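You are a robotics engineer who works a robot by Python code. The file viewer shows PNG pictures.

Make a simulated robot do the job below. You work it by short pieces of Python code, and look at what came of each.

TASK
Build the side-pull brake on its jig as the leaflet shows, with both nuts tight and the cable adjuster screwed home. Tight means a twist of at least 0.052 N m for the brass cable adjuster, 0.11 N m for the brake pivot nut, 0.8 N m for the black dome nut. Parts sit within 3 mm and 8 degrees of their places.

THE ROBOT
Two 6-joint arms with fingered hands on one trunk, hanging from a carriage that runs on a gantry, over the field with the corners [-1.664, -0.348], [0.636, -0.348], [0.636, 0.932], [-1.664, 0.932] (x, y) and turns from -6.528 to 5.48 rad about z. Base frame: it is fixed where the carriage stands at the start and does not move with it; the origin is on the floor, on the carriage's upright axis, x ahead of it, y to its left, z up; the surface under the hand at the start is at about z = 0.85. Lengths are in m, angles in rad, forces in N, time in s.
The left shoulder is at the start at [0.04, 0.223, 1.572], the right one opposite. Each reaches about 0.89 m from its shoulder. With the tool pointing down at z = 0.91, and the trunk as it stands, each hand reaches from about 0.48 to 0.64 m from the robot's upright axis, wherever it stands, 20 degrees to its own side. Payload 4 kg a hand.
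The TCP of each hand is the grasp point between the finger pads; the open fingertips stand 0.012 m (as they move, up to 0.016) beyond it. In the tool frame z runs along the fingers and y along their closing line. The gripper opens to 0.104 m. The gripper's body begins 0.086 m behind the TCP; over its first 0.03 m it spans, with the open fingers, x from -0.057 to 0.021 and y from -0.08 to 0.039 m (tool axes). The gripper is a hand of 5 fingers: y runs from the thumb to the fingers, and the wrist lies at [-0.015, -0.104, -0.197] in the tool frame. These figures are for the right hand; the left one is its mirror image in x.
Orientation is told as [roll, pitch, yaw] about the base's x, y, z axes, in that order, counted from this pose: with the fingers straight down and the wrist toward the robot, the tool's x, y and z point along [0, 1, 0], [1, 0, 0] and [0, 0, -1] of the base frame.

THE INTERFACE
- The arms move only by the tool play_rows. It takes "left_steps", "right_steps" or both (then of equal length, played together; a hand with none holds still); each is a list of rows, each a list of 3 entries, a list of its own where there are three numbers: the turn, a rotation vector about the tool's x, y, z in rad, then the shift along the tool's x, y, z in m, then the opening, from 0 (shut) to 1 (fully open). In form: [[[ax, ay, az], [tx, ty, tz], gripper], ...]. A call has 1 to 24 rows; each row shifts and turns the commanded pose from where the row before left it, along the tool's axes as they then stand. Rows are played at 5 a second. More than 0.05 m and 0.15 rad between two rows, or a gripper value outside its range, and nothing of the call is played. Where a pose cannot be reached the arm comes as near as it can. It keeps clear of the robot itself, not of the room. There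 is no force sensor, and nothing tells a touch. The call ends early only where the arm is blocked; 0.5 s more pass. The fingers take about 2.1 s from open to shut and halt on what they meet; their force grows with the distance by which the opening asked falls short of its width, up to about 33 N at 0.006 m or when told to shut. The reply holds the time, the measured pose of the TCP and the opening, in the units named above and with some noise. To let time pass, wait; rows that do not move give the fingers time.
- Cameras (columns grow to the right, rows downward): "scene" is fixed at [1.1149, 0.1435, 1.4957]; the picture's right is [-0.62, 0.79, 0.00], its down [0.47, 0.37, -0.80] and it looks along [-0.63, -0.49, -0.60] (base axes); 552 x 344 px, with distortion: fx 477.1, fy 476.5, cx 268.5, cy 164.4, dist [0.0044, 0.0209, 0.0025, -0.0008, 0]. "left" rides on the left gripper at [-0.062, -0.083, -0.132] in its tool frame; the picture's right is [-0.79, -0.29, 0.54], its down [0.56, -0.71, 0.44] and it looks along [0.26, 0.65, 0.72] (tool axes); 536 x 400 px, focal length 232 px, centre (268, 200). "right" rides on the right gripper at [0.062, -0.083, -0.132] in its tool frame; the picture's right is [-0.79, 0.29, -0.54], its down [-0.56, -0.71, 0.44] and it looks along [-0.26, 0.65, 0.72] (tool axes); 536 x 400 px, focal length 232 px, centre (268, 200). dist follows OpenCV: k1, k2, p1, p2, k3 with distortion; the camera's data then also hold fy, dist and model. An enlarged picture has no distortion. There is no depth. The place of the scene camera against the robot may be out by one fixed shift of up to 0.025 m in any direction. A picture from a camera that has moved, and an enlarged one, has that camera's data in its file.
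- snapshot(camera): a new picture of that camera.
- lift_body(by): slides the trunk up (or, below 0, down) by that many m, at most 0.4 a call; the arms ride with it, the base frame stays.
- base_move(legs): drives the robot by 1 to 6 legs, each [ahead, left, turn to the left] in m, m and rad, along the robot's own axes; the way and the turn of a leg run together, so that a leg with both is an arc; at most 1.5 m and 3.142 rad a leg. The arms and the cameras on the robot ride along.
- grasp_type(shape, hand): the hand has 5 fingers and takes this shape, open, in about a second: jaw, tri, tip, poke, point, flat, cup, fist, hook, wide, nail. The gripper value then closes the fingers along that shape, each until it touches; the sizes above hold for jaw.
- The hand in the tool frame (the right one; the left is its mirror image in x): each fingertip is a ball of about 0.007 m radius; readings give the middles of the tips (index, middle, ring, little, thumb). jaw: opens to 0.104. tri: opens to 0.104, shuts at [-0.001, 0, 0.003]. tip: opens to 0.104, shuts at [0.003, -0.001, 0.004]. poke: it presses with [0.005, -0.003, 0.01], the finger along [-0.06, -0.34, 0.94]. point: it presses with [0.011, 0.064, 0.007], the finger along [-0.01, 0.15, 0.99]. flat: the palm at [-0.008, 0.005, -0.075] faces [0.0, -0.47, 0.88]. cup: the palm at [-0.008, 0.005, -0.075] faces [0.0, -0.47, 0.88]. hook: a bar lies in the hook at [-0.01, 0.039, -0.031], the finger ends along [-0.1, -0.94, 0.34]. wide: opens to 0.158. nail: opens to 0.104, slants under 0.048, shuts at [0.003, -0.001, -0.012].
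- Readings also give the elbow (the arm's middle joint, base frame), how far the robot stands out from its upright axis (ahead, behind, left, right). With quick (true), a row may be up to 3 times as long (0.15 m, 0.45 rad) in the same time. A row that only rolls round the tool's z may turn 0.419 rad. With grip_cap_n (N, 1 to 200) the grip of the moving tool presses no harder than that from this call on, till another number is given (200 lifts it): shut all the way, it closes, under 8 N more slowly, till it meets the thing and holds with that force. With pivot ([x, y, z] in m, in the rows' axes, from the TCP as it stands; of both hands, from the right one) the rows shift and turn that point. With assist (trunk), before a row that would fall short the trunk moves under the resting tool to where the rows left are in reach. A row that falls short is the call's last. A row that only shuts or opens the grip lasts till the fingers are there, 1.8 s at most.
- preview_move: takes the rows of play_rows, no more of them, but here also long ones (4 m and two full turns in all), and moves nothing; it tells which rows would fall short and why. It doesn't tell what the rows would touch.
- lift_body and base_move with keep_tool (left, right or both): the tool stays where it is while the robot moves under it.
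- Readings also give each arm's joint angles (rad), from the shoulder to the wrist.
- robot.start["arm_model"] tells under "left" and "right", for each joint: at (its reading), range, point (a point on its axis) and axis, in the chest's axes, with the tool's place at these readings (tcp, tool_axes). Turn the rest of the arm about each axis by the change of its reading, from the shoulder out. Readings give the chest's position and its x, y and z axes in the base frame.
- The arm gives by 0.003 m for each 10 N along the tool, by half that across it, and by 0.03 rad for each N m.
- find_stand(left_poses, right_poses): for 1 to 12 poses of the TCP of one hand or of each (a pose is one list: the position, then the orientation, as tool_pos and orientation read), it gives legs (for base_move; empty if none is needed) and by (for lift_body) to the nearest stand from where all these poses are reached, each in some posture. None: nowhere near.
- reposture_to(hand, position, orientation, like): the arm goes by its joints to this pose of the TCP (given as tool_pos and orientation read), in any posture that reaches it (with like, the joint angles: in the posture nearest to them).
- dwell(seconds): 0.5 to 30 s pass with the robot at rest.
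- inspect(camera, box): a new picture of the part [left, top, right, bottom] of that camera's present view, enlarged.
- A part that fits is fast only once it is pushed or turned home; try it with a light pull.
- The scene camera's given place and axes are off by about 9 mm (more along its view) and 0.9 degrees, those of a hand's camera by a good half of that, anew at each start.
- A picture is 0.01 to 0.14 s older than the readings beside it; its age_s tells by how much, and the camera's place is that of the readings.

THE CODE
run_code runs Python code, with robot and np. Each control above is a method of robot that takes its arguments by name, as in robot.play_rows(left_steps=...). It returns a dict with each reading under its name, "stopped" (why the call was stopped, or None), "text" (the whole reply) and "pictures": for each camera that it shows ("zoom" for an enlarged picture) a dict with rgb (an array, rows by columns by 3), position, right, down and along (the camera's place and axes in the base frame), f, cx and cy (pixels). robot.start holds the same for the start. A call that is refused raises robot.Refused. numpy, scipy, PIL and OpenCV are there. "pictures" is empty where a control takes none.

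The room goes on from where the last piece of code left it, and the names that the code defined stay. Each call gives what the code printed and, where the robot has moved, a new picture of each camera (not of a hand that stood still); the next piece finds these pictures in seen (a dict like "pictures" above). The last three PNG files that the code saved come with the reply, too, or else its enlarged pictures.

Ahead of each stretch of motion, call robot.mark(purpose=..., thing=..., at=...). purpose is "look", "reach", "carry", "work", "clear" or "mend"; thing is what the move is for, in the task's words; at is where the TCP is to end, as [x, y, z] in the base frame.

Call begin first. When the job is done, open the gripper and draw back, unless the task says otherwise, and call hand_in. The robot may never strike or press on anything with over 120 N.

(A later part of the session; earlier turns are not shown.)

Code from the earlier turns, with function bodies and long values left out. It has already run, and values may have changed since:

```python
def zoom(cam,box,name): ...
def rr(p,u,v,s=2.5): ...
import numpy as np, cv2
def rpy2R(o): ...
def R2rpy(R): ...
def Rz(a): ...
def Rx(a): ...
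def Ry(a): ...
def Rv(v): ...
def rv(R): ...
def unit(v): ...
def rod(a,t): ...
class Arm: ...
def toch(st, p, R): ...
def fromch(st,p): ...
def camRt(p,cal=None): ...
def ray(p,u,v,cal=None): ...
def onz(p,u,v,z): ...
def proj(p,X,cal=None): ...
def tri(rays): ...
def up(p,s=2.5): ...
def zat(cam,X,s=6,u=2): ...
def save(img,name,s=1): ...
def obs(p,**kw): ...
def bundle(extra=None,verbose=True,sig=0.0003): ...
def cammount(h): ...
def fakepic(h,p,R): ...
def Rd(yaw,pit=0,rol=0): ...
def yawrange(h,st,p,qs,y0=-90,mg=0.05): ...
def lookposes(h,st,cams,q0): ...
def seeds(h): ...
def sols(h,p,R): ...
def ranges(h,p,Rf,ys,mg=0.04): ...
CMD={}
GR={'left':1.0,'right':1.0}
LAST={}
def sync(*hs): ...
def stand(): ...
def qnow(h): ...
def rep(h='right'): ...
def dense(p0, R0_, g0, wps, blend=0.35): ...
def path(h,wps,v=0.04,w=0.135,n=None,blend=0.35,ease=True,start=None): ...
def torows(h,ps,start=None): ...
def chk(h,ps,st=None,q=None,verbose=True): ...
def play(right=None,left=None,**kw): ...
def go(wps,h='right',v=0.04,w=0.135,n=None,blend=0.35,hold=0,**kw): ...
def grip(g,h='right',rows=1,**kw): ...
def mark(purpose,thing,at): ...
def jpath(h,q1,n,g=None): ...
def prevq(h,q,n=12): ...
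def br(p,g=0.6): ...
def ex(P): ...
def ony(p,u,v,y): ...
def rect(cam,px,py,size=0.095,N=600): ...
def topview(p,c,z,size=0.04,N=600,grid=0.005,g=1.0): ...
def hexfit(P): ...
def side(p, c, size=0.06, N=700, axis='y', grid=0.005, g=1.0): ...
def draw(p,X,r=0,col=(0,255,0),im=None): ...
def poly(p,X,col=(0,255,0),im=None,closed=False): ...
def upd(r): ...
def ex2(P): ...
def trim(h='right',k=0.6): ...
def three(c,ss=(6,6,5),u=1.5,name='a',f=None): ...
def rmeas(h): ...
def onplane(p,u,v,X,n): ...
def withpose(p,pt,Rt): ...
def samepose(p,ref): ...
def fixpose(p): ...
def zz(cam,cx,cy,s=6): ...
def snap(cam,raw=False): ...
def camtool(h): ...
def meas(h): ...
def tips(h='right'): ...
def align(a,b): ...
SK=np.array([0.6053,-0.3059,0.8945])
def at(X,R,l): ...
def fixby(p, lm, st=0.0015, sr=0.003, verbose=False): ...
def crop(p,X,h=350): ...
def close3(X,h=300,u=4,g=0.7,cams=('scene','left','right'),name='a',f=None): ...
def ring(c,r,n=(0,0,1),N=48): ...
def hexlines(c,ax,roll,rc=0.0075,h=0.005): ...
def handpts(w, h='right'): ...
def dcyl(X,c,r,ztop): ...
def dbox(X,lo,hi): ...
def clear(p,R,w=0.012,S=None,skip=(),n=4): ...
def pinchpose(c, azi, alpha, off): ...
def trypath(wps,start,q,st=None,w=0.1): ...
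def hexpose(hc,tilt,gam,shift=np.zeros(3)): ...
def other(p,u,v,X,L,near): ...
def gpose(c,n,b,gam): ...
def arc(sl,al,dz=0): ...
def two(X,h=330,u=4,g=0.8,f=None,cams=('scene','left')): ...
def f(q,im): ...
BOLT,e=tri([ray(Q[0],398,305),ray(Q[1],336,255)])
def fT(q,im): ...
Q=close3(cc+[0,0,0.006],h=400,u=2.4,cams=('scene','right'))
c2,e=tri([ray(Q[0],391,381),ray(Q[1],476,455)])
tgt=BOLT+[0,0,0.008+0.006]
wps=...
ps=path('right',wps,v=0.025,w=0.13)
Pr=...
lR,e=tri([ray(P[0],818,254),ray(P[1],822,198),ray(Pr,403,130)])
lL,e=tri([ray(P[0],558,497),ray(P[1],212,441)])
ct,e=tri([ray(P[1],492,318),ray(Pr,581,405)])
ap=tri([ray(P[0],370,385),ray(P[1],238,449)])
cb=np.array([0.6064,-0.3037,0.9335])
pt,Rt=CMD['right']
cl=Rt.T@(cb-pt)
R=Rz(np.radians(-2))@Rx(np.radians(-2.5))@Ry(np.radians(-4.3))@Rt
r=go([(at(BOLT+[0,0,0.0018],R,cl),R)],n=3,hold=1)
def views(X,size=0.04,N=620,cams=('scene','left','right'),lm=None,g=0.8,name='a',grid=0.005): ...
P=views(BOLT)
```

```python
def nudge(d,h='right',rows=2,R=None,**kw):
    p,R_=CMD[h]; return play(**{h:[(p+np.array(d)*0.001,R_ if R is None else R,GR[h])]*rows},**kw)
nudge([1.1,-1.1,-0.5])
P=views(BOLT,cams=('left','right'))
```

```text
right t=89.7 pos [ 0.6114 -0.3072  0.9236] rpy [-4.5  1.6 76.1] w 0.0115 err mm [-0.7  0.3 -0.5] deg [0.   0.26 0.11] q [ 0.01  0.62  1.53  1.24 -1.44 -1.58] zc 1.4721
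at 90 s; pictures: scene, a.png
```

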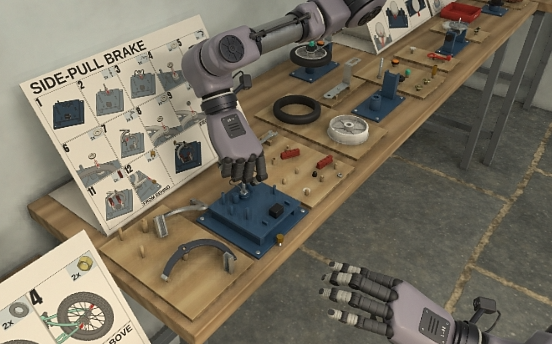

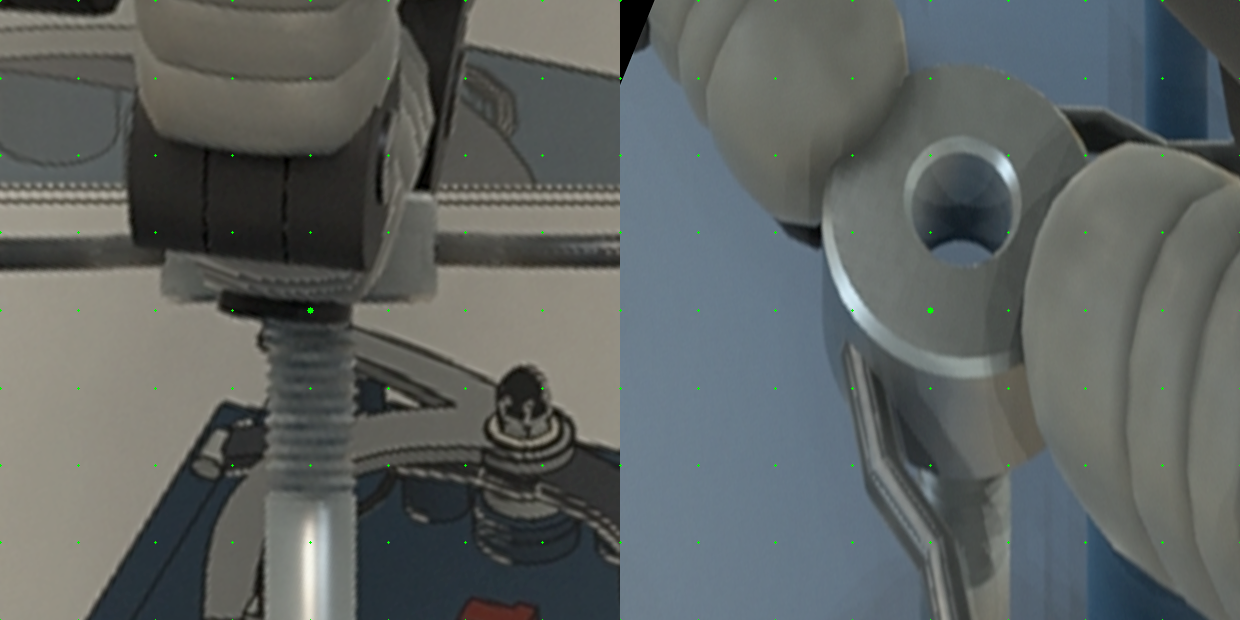

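```python
p,R=CMD['right']; d=np.array([-0.0005,-0.0006,0])
play(right=[(p+d,R,0),(p+d+[0,0,-0.001],R,0),(p+d+[0,0,-0.0025],R,0),(p+d+[0,0,-0.004],R,0)])
P=views(BOLT,cams=('left','right'))
```

```text
right t=90.6 pos [ 0.6096 -0.3081  0.919 ] rpy [-4.4  1.6 76.1] w 0.0122 err mm [-2.   0.  -1.1] deg [0.04 0.31 0.05] q [ 0.01  0.62  1.52  1.24 -1.44 -1.59] zc 1.4721
at 91 s; pictures: scene, right, a.png
```

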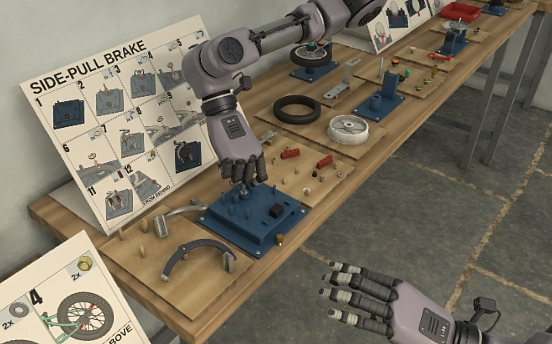

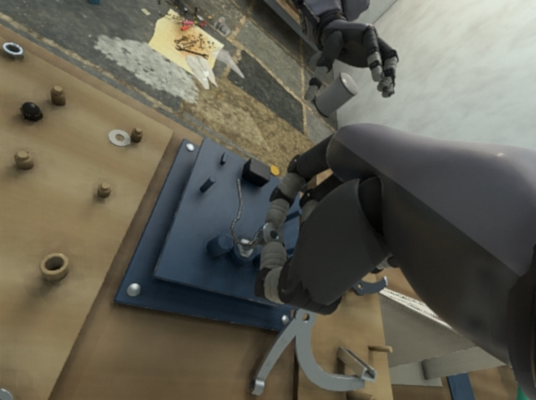

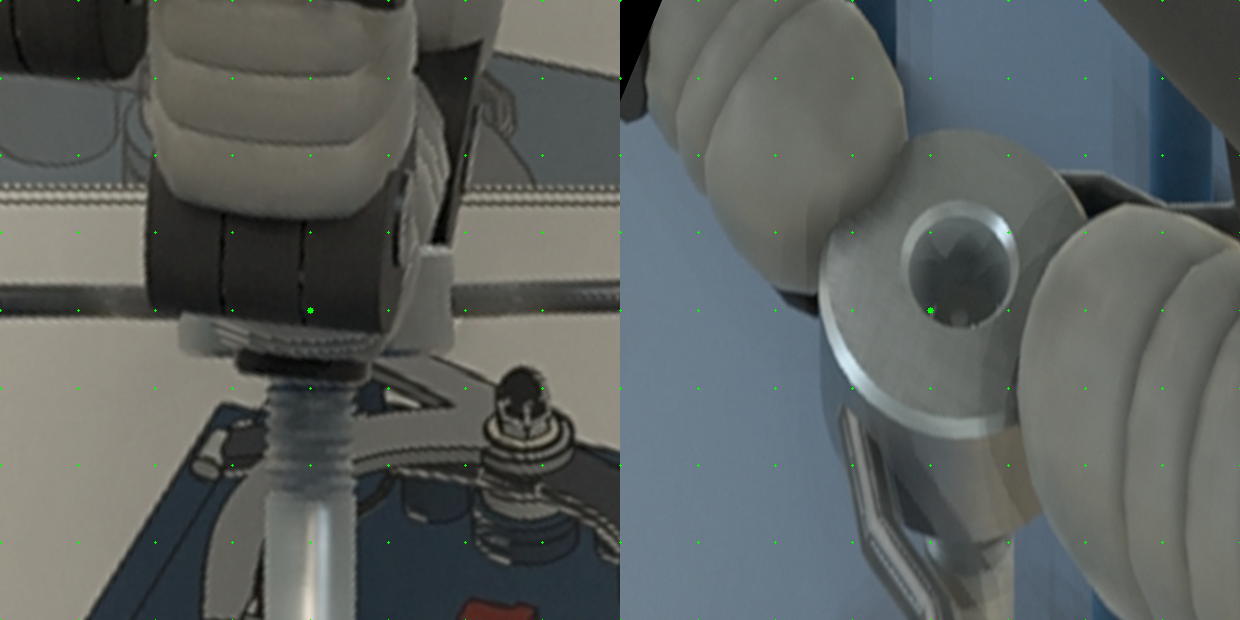

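```python
p,R=CMD['right']
r=go([(p+[0.0004,0,-0.0245],R)],v=0.005)
P=three(SK+[0,0.0,0.008],ss=(6,6,3.5),u=2)
```

```text
right t=92.3 pos [ 0.6115 -0.3094  0.896 ] rpy [-4.6  1.6 76.1] w 0.0123 err mm [-0.5 -1.3  0.4] deg [0.03 0.15 0.08] q [ 0.04  0.57  1.41  1.2  -1.43 -1.66] zc 1.4721
at 92 s; pictures: scene, right, a.png, b.png, c.png
```

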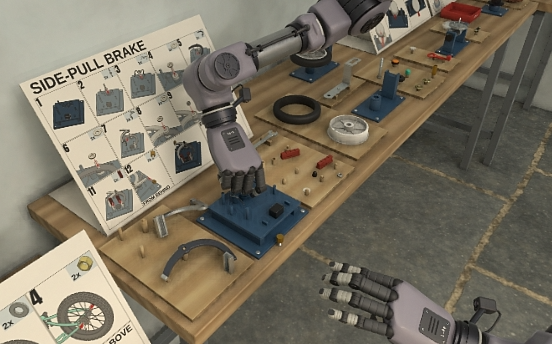

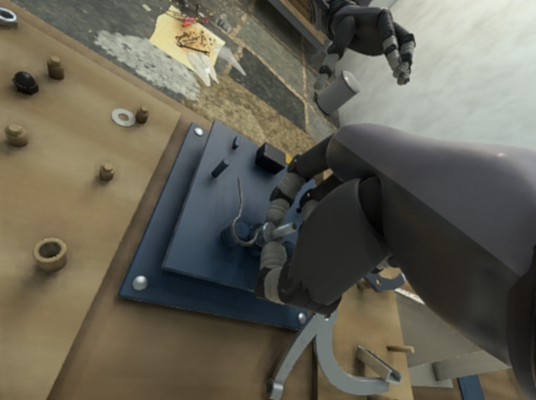

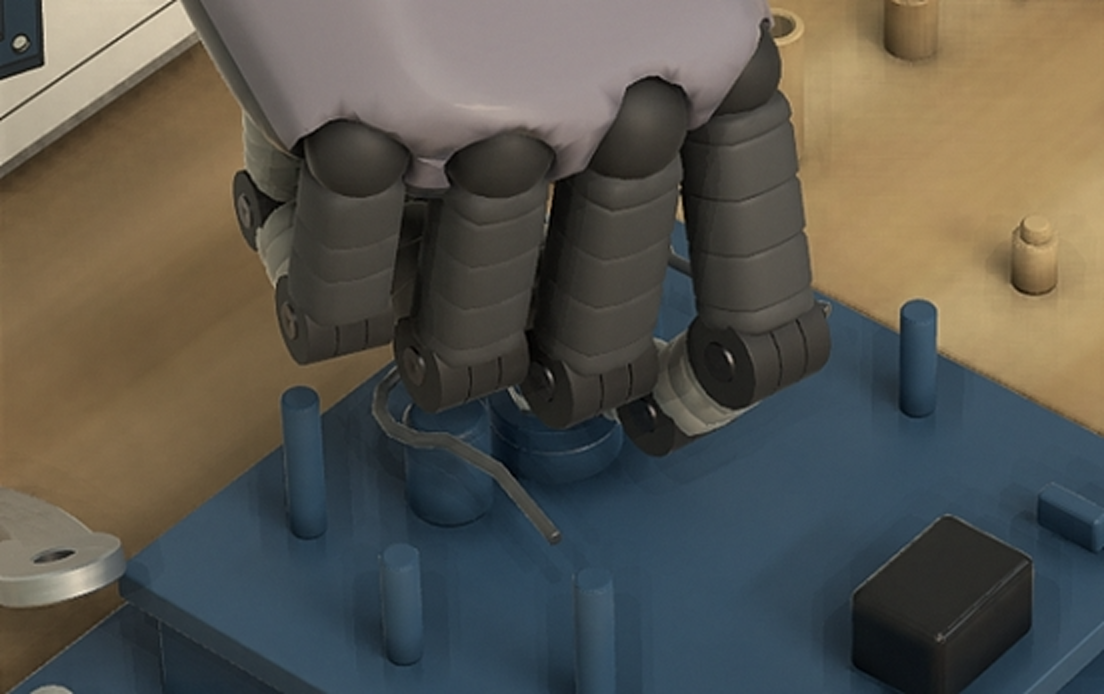

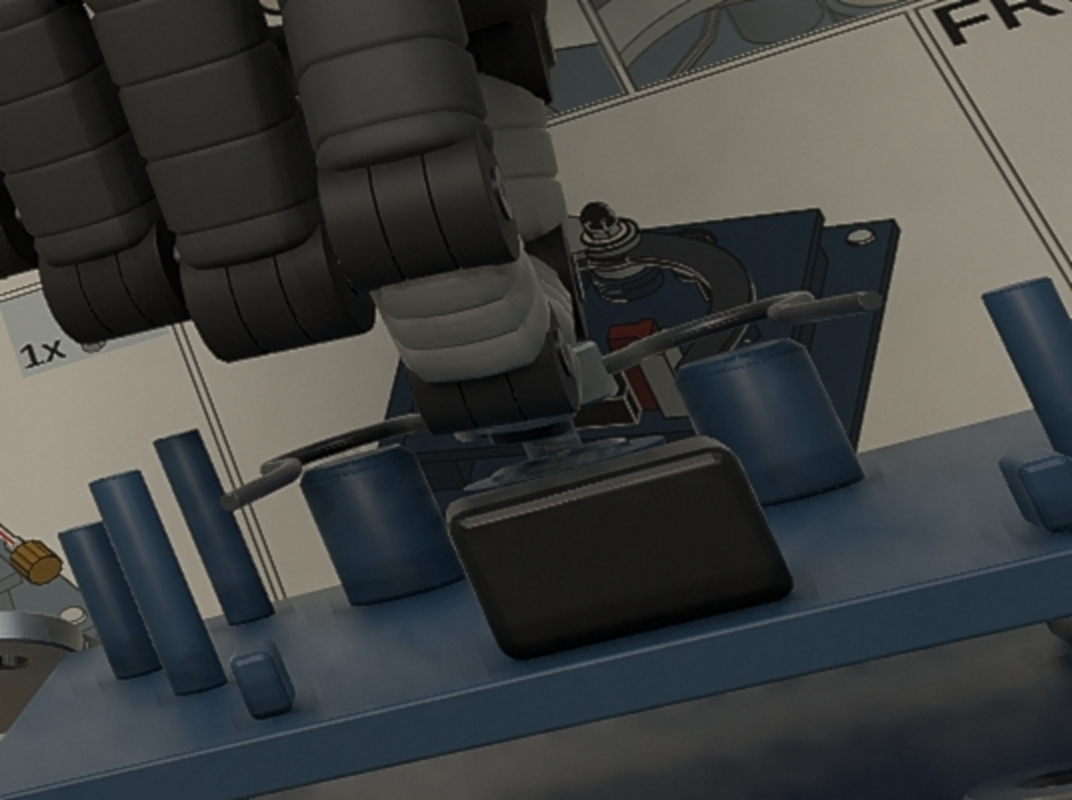

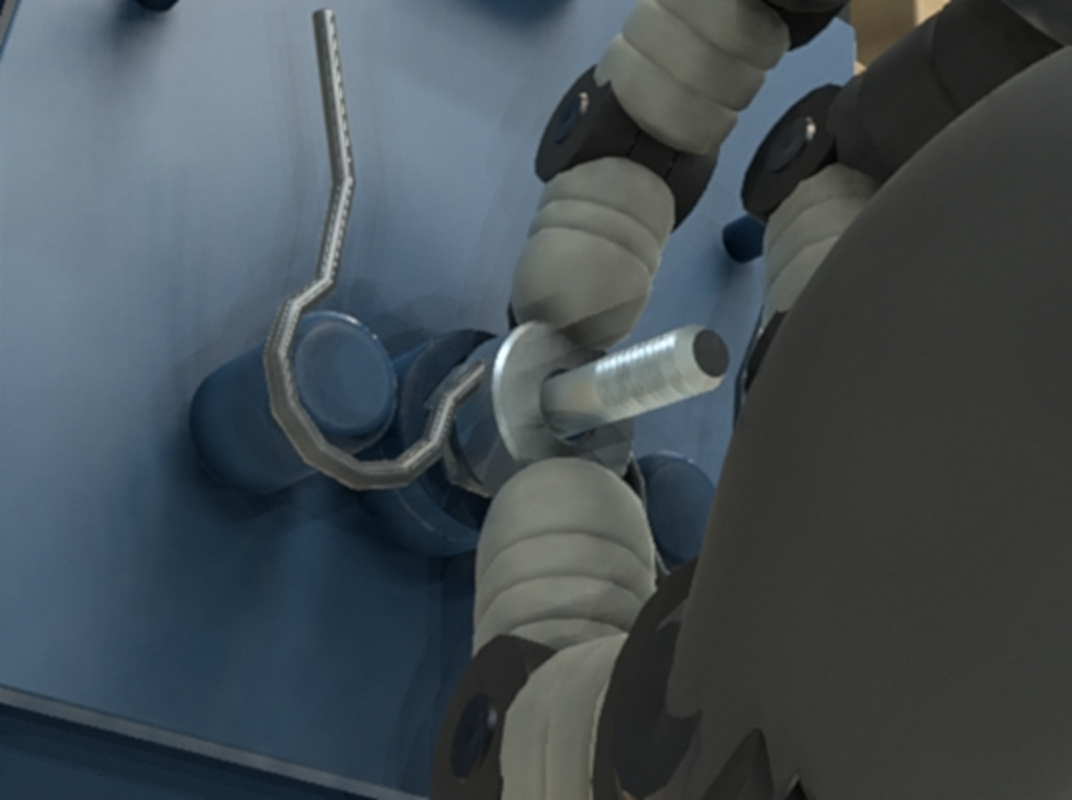

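```python
lR,e=tri([ray(P[0],826,306),ray(P[1],868,300)]); print(lR,e)
lL,e=tri([ray(P[0],553,538),ray(P[1],229,501)]); print(lL,e)
hd=np.degrees(np.arctan2(*(lL-lR)[1::-1])); print('head',hd,(lL+lR)/2-BOLT)
p,R=CMD['right']
Rn=Rz(np.radians(-np.clip(hd,-3,3)))@R; p1=BOLT+Rz(np.radians(-np.clip(hd,-3,3)))@(p-BOLT)+[0,0.0008,-0.0025]
play(right=[(p1,Rn,0),(p1,Rn,0)])
mark('clear','brake spring',p1+[0,0,0.05])
grip(0.26)
go([(p1+[0,0,0.045],Rn)],v=0.02)
P=three(SK+[0,0.0,0.008],ss=(6,6,3.5),u=2)
```

```text
[ 0.5733 -0.2763  0.9053] [0.0003 0.0003]
[ 0.6392 -0.2766  0.9024] [0.0001 0.0001]
head -0.26973198459880793 [ 0.001   0.0292 -0.0236]
right t=92.9 pos [ 0.6109 -0.3093  0.8927] rpy [-4.5  1.6 76.2] w 0.0123 err mm [-1.1 -1.9 -0.4] deg [-0.02  0.26 -0.14] q [ 0.04  0.57  1.4   1.2  -1.43 -1.67] zc 1.4721
right t=94.4 pos [ 0.6109 -0.3094  0.8927] rpy [-4.5  1.6 76.1] w 0.0272 err mm [-1.1 -2.1 -0.4] deg [-0.02  0.27 -0.21] q [ 0.05  0.57  1.4   1.2  -1.43 -1.67] zc 1.4721
right t=95.5 pos [ 0.611  -0.3093  0.9381] rpy [-4.5  1.7 76.1] w 0.0275 err mm [-1. -2.  0.] deg [-0.09  0.3  -0.19] q [-0.    0.66  1.57  1.27 -1.45 -1.54] zc 1.4721
at 96 s; pictures: scene, right, a.png, b.png, c.png
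```

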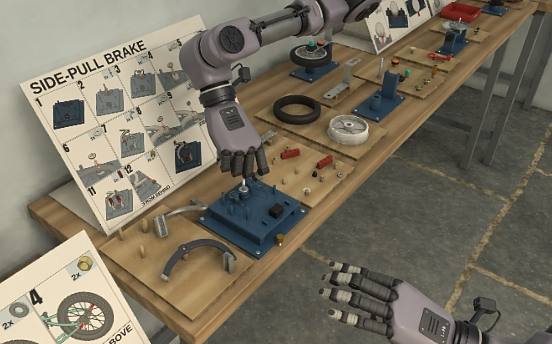

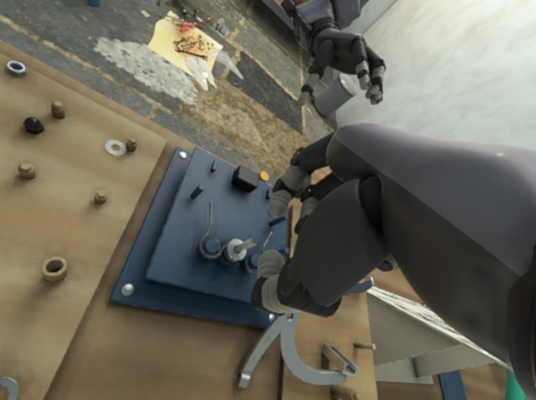

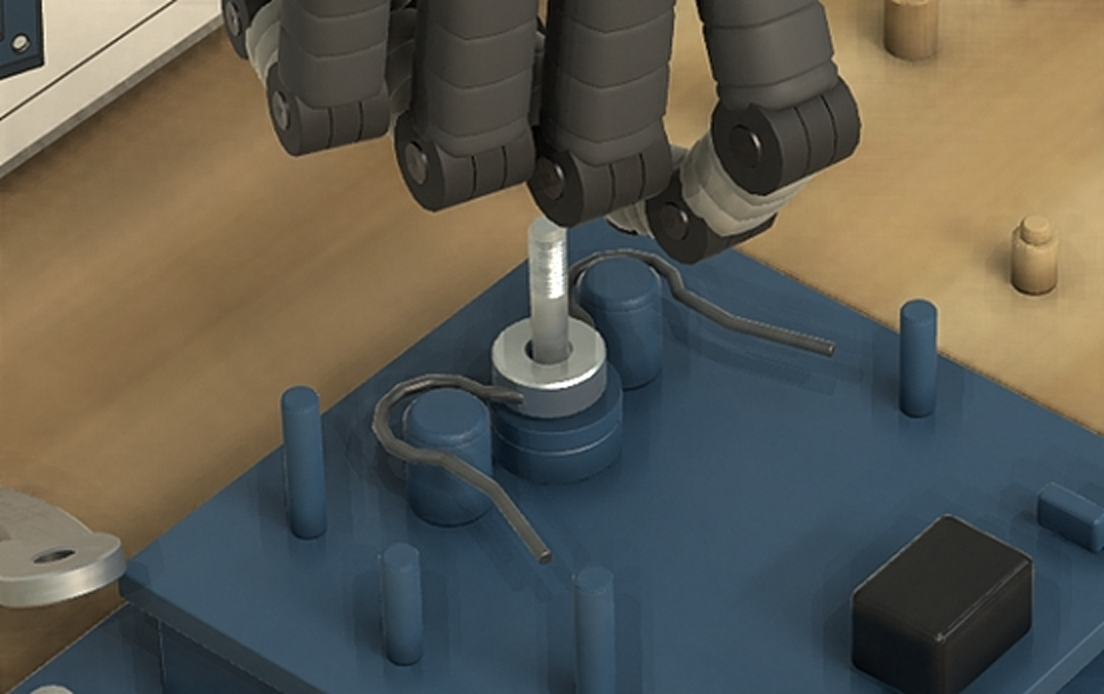

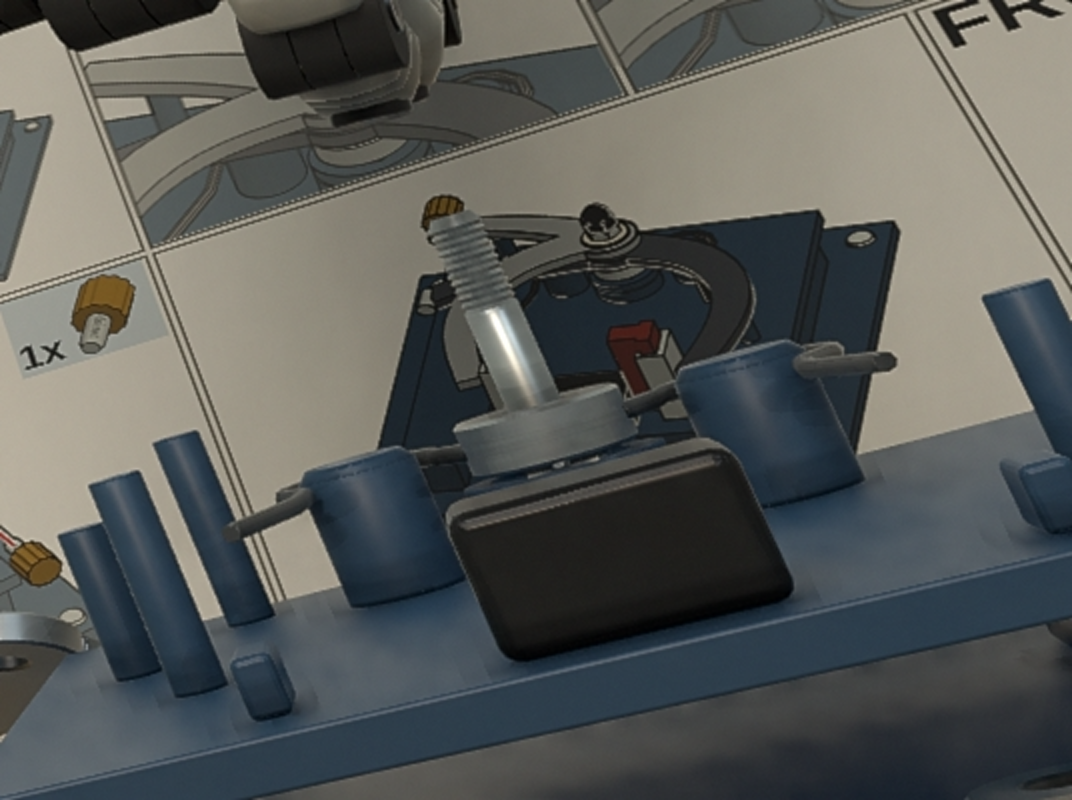

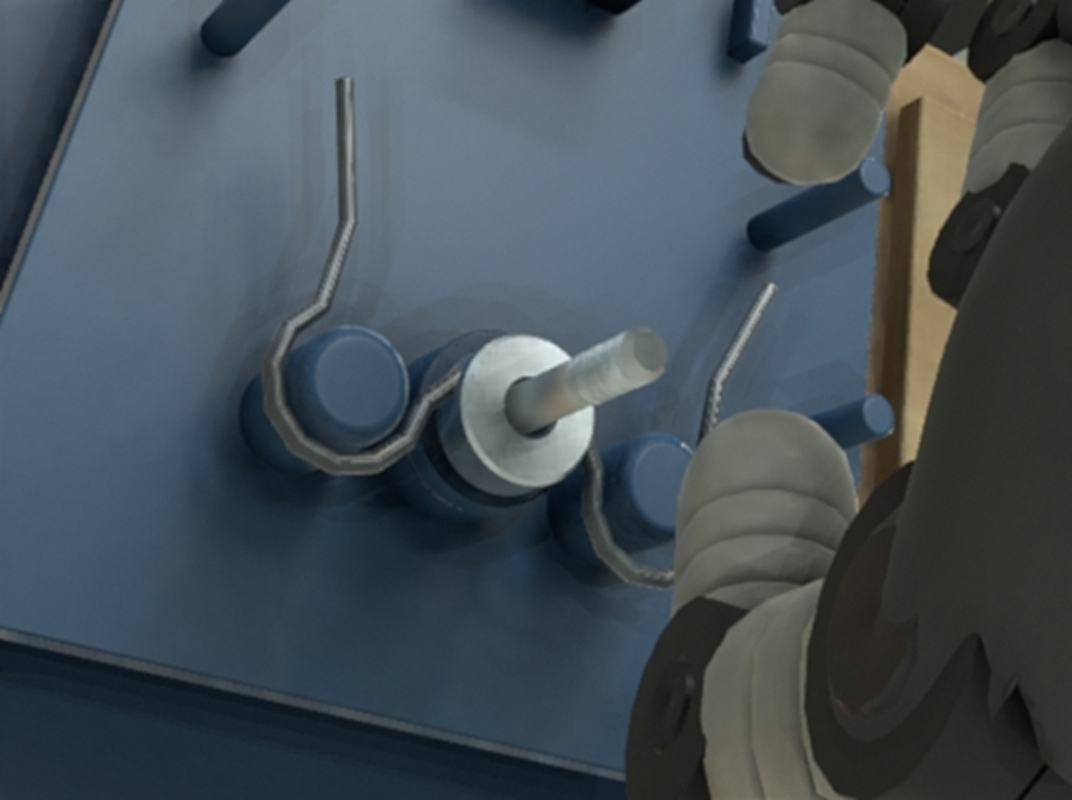

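```python
import inspect as _i
S=snap('scene'); L=snap('left'); R_=snap('right')
save(S['rgb'],'a',2); save(L['rgb'],'b',2); save(R_['rgb'],'c',2)
```

```text
at 96 s; pictures: a.png, b.png, c.png
```

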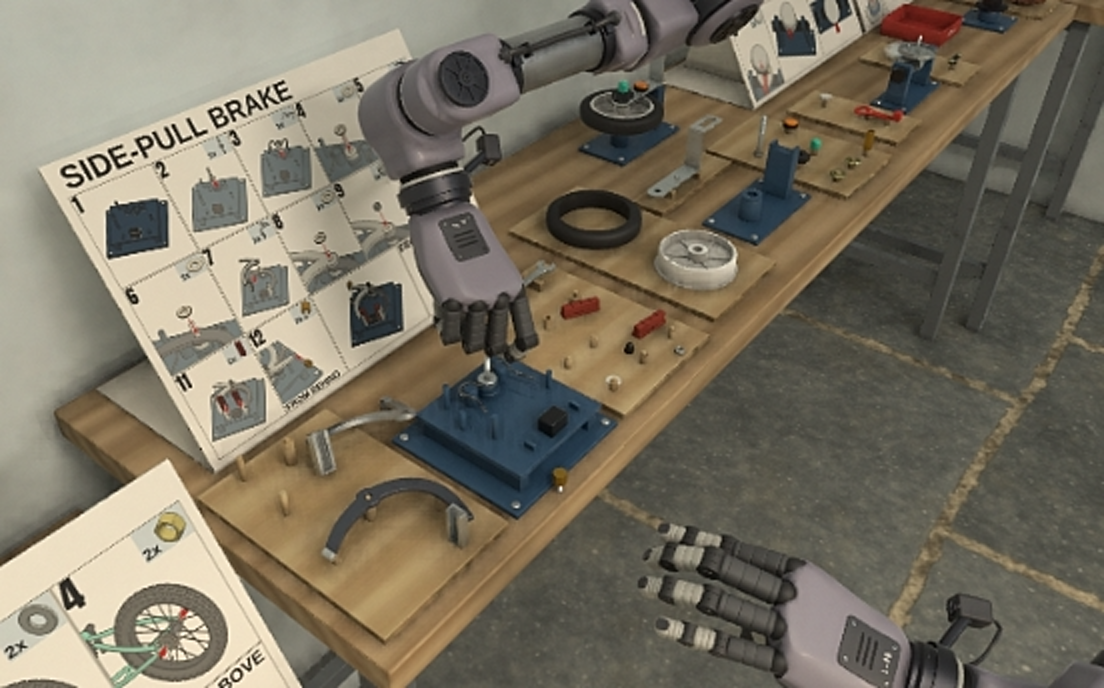

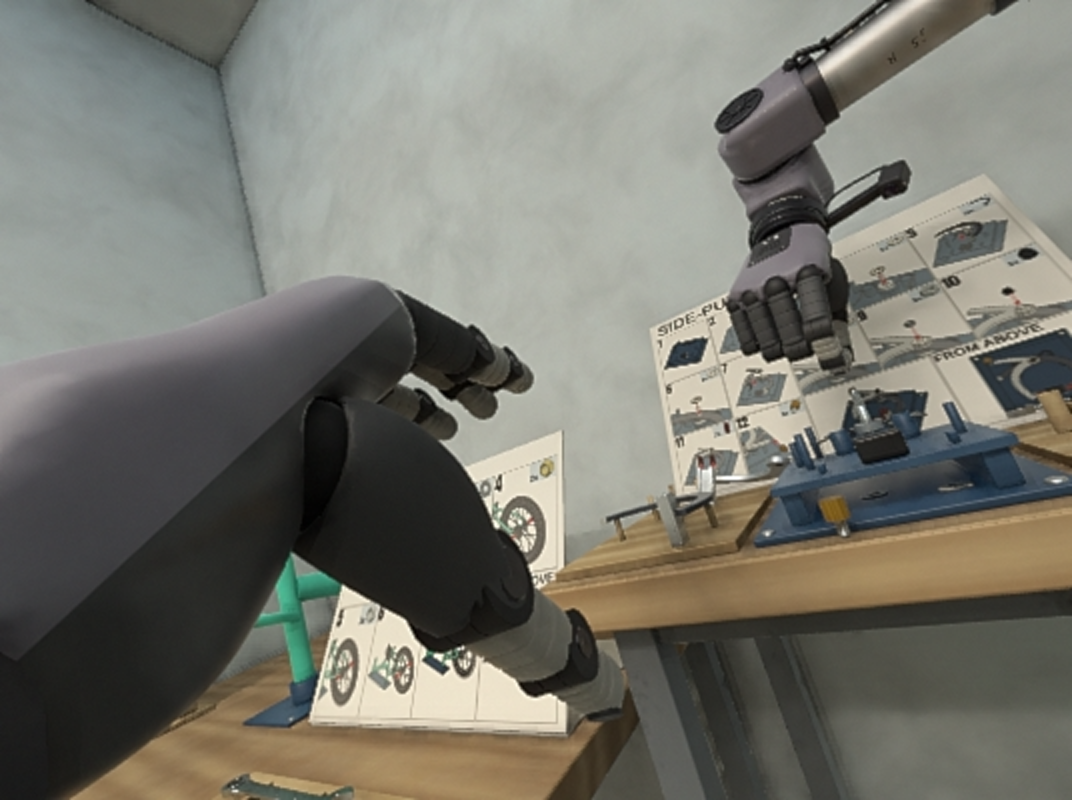

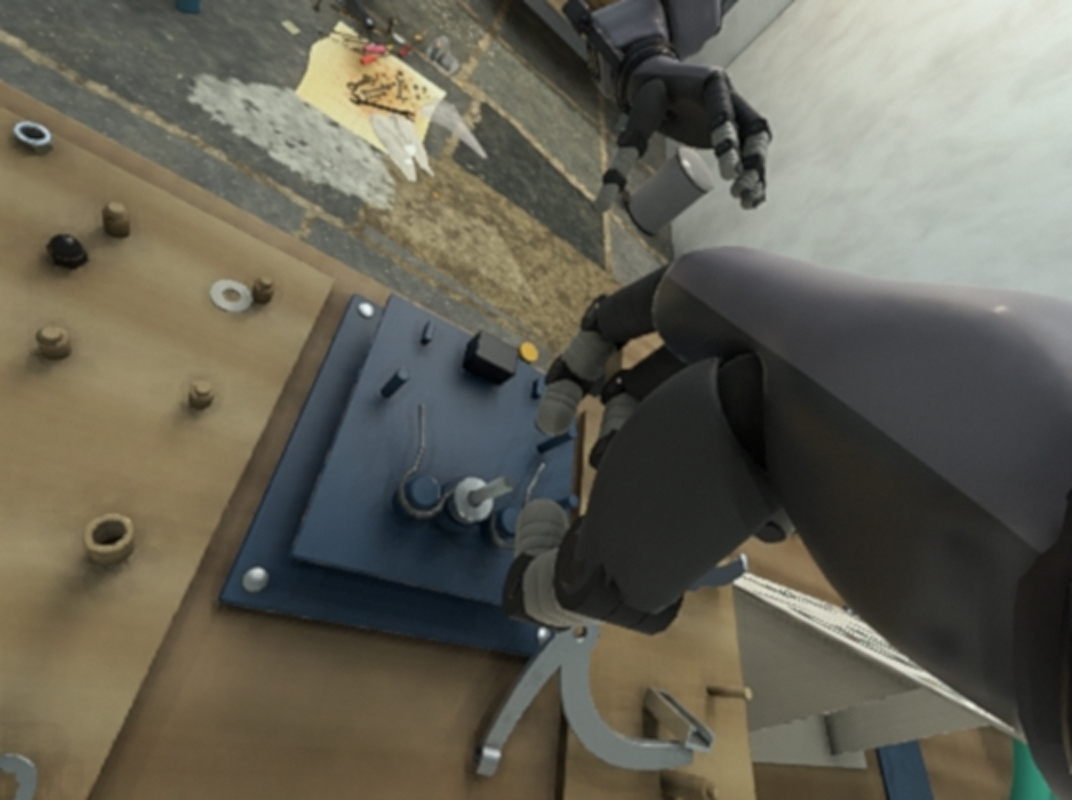

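```python
P=three(np.array([0.6053,-0.3057,0.90]),ss=(6,6,4),u=2)
```

```text
at 96 s; pictures: a.png, b.png, c.png
```

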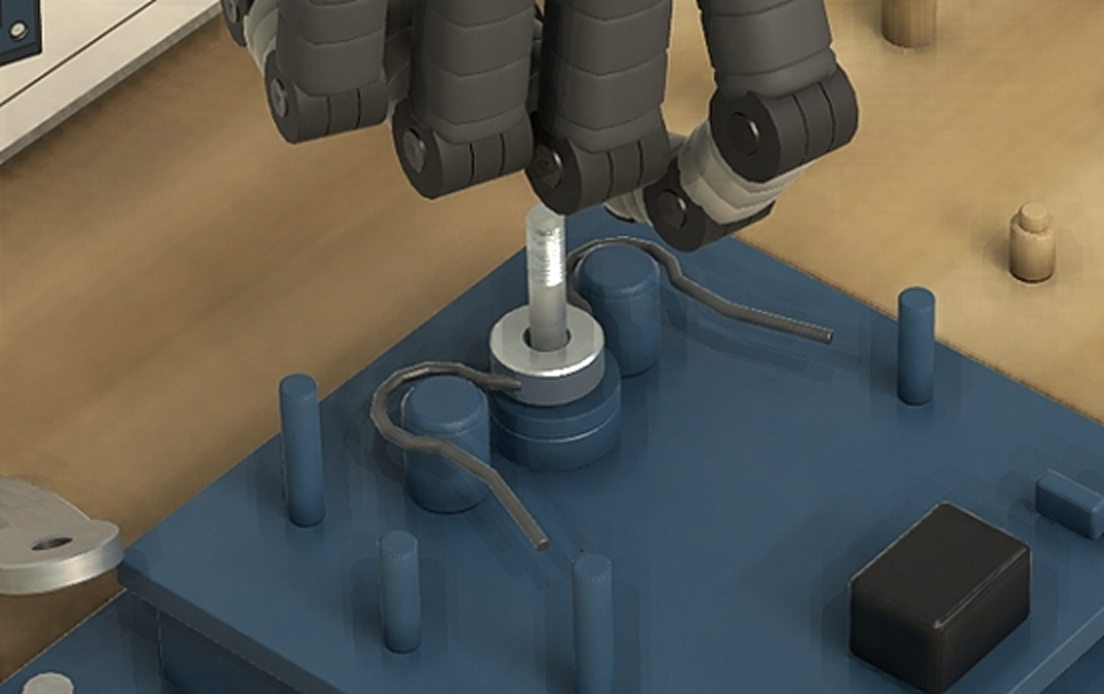

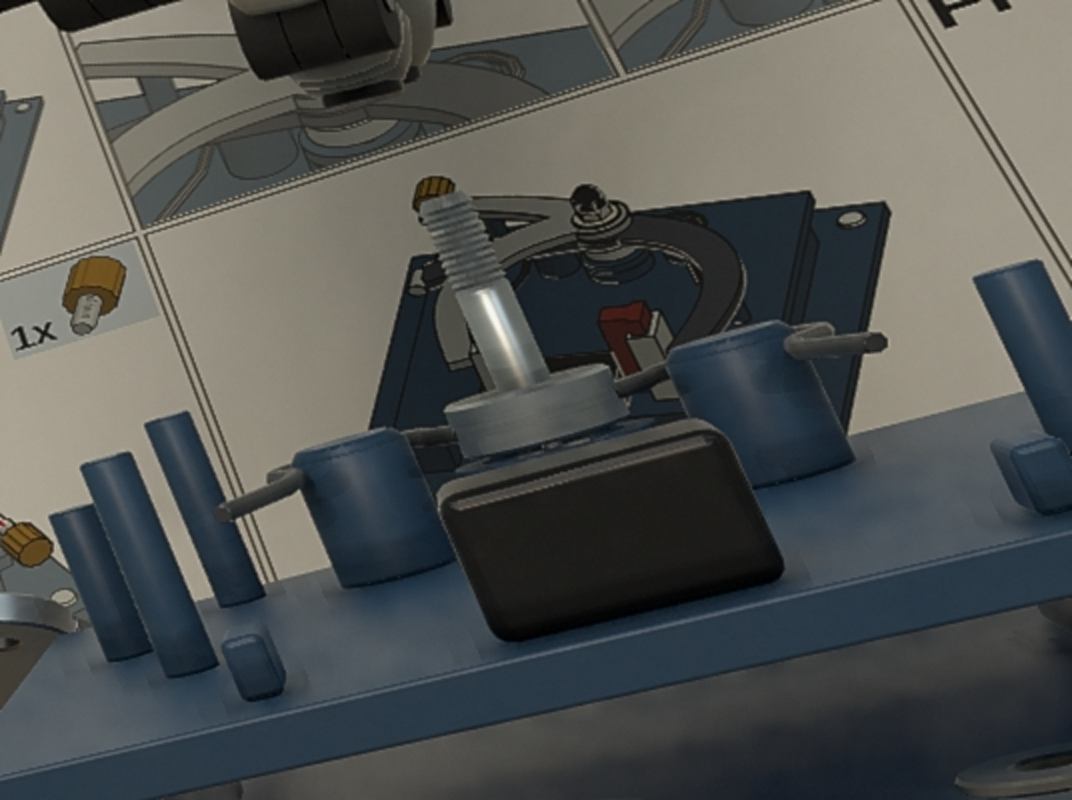

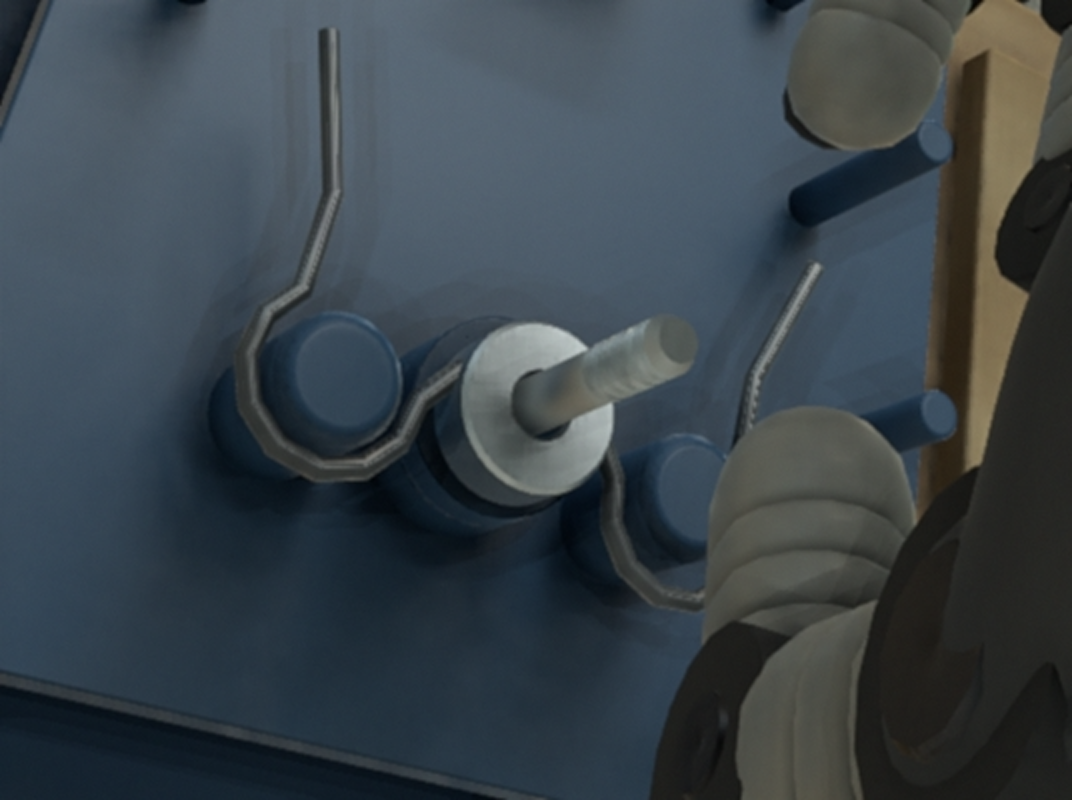

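```python
X=np.array([0.6053,-0.3057,0.90])
save(np.hstack([side(p,X,0.04,700,'v',grid=0.005,g=0.7) for p in P[:2]]),'a')
save(side(P[1],X,0.09,1200,'v',grid=0.005,g=0.7),'b')
print(robot.start.keys())
```

```text
dict_keys(['stopped', 'text', 'time_s', 'left_tool_pos', 'left_orientation', 'left_width', 'left_shape', 'left_fingertips', 'left_joint angles', 'left_elbow', 'right_tool_pos', 'right_orientation', 'right_width', 'right_shape', 'right_fingertips', 'right_joint angles', 'right_elbow', 'trunk travel left (down, up)', 'robot x, y, heading', 'stands out', 'chest position', 'chest axes', 'pictures', 'arm_model'])
at 96 s; pictures: a.png, b.png
```

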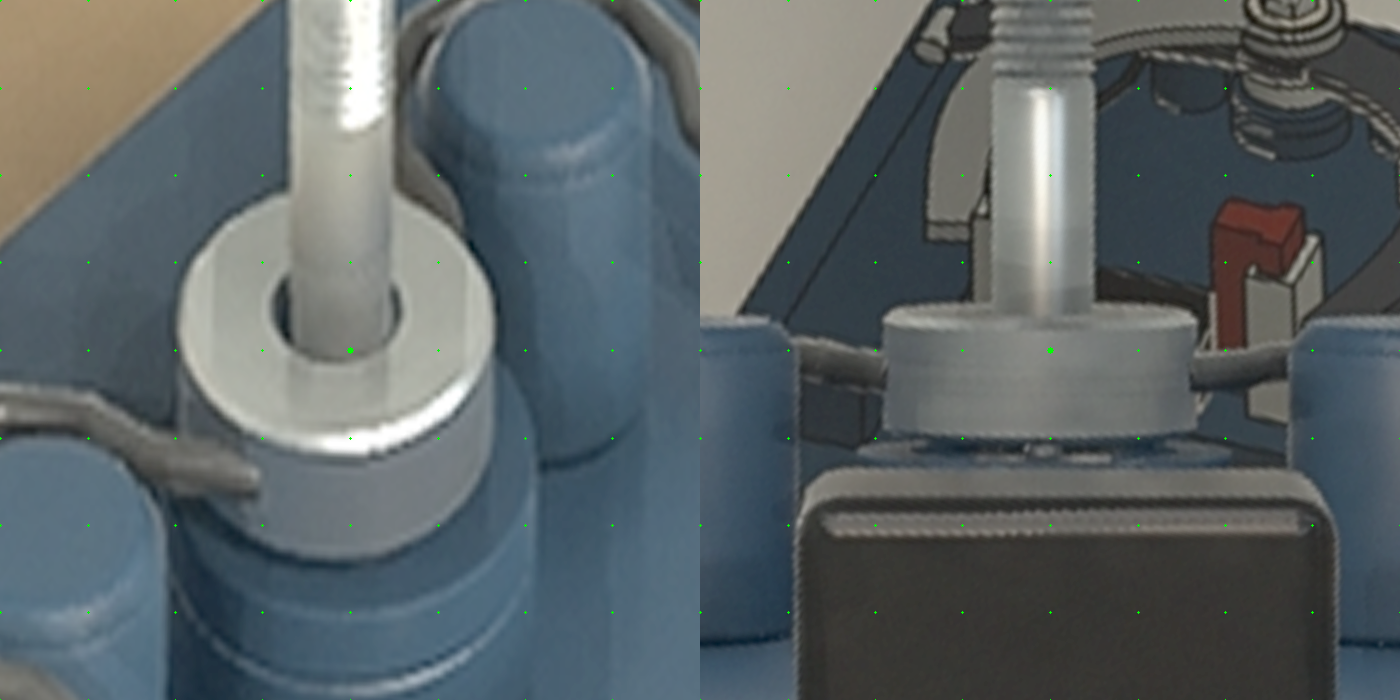

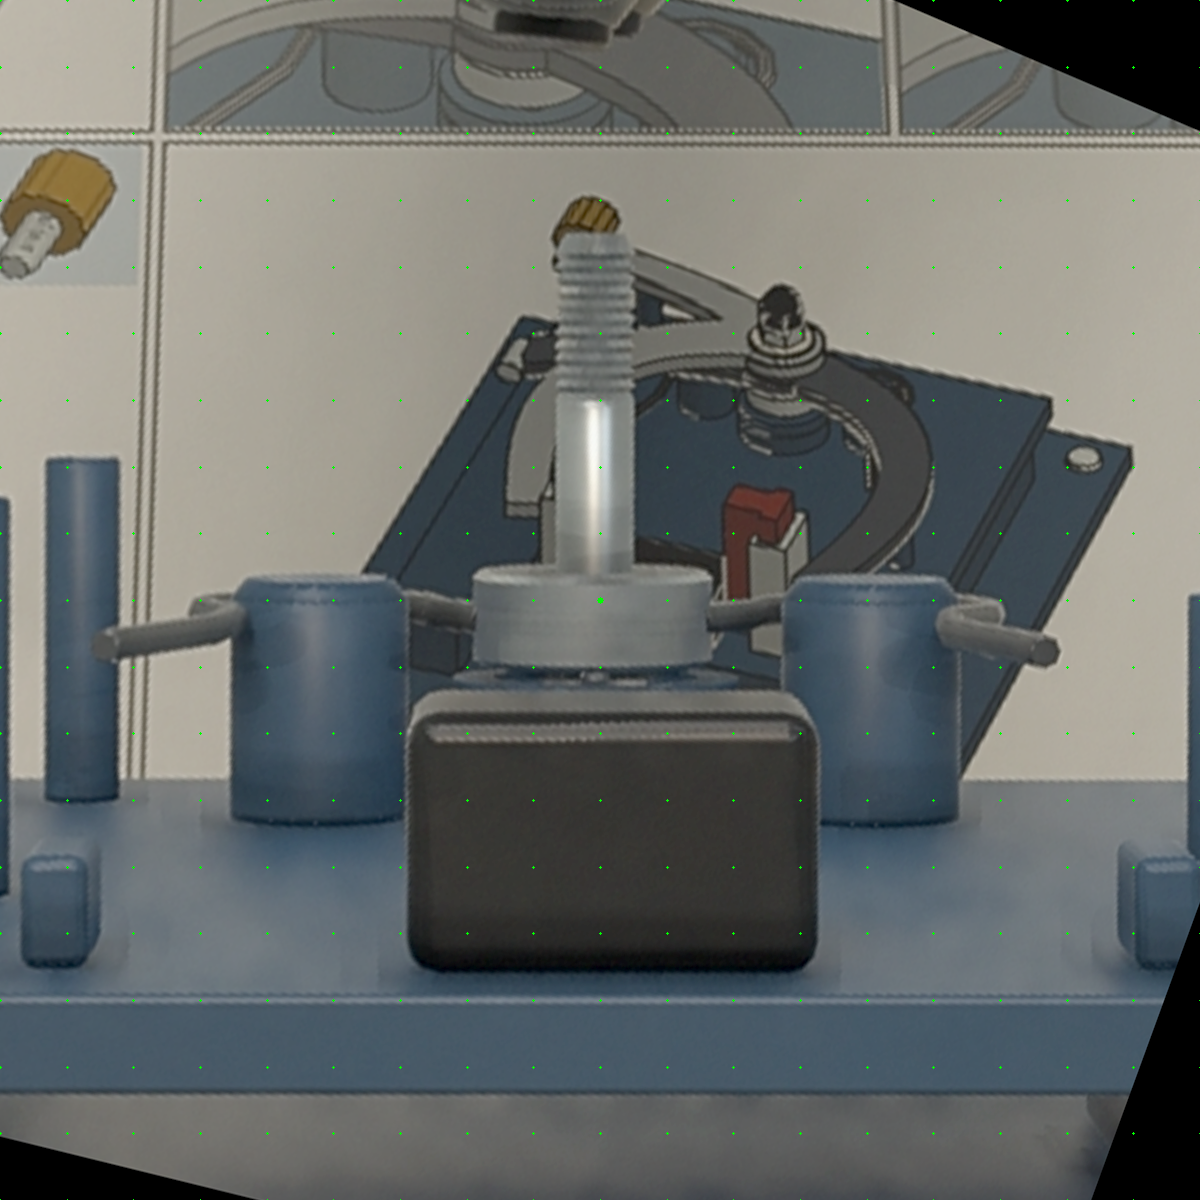

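```python
WA=np.array([0.4912,-0.2375,0.859])
SA=zat('scene',WA,6,2); RA=zat('right',WA,5,2); LB=zat('left',np.array([0.60,-0.25,0.858]),6,2)
save(SA['rgb'],'a'); save(RA['rgb'],'b'); save(br(LB,0.6),'c')
print(LAST['trunk travel left (down, up)'], LAST['right_fingertips'], LAST['right_width'])
```

```text
[-0.645, 0.155] [[0.0088, 0.0202, -0.0107], [-0.0104, -0.0039, -0.0473], [-0.0268, -0.0066, -0.0568], [-0.0427, -0.0101, -0.0622], [0.0004, -0.0217, -0.013]] 0.0275
at 96 s; pictures: a.png, b.png, c.png
```

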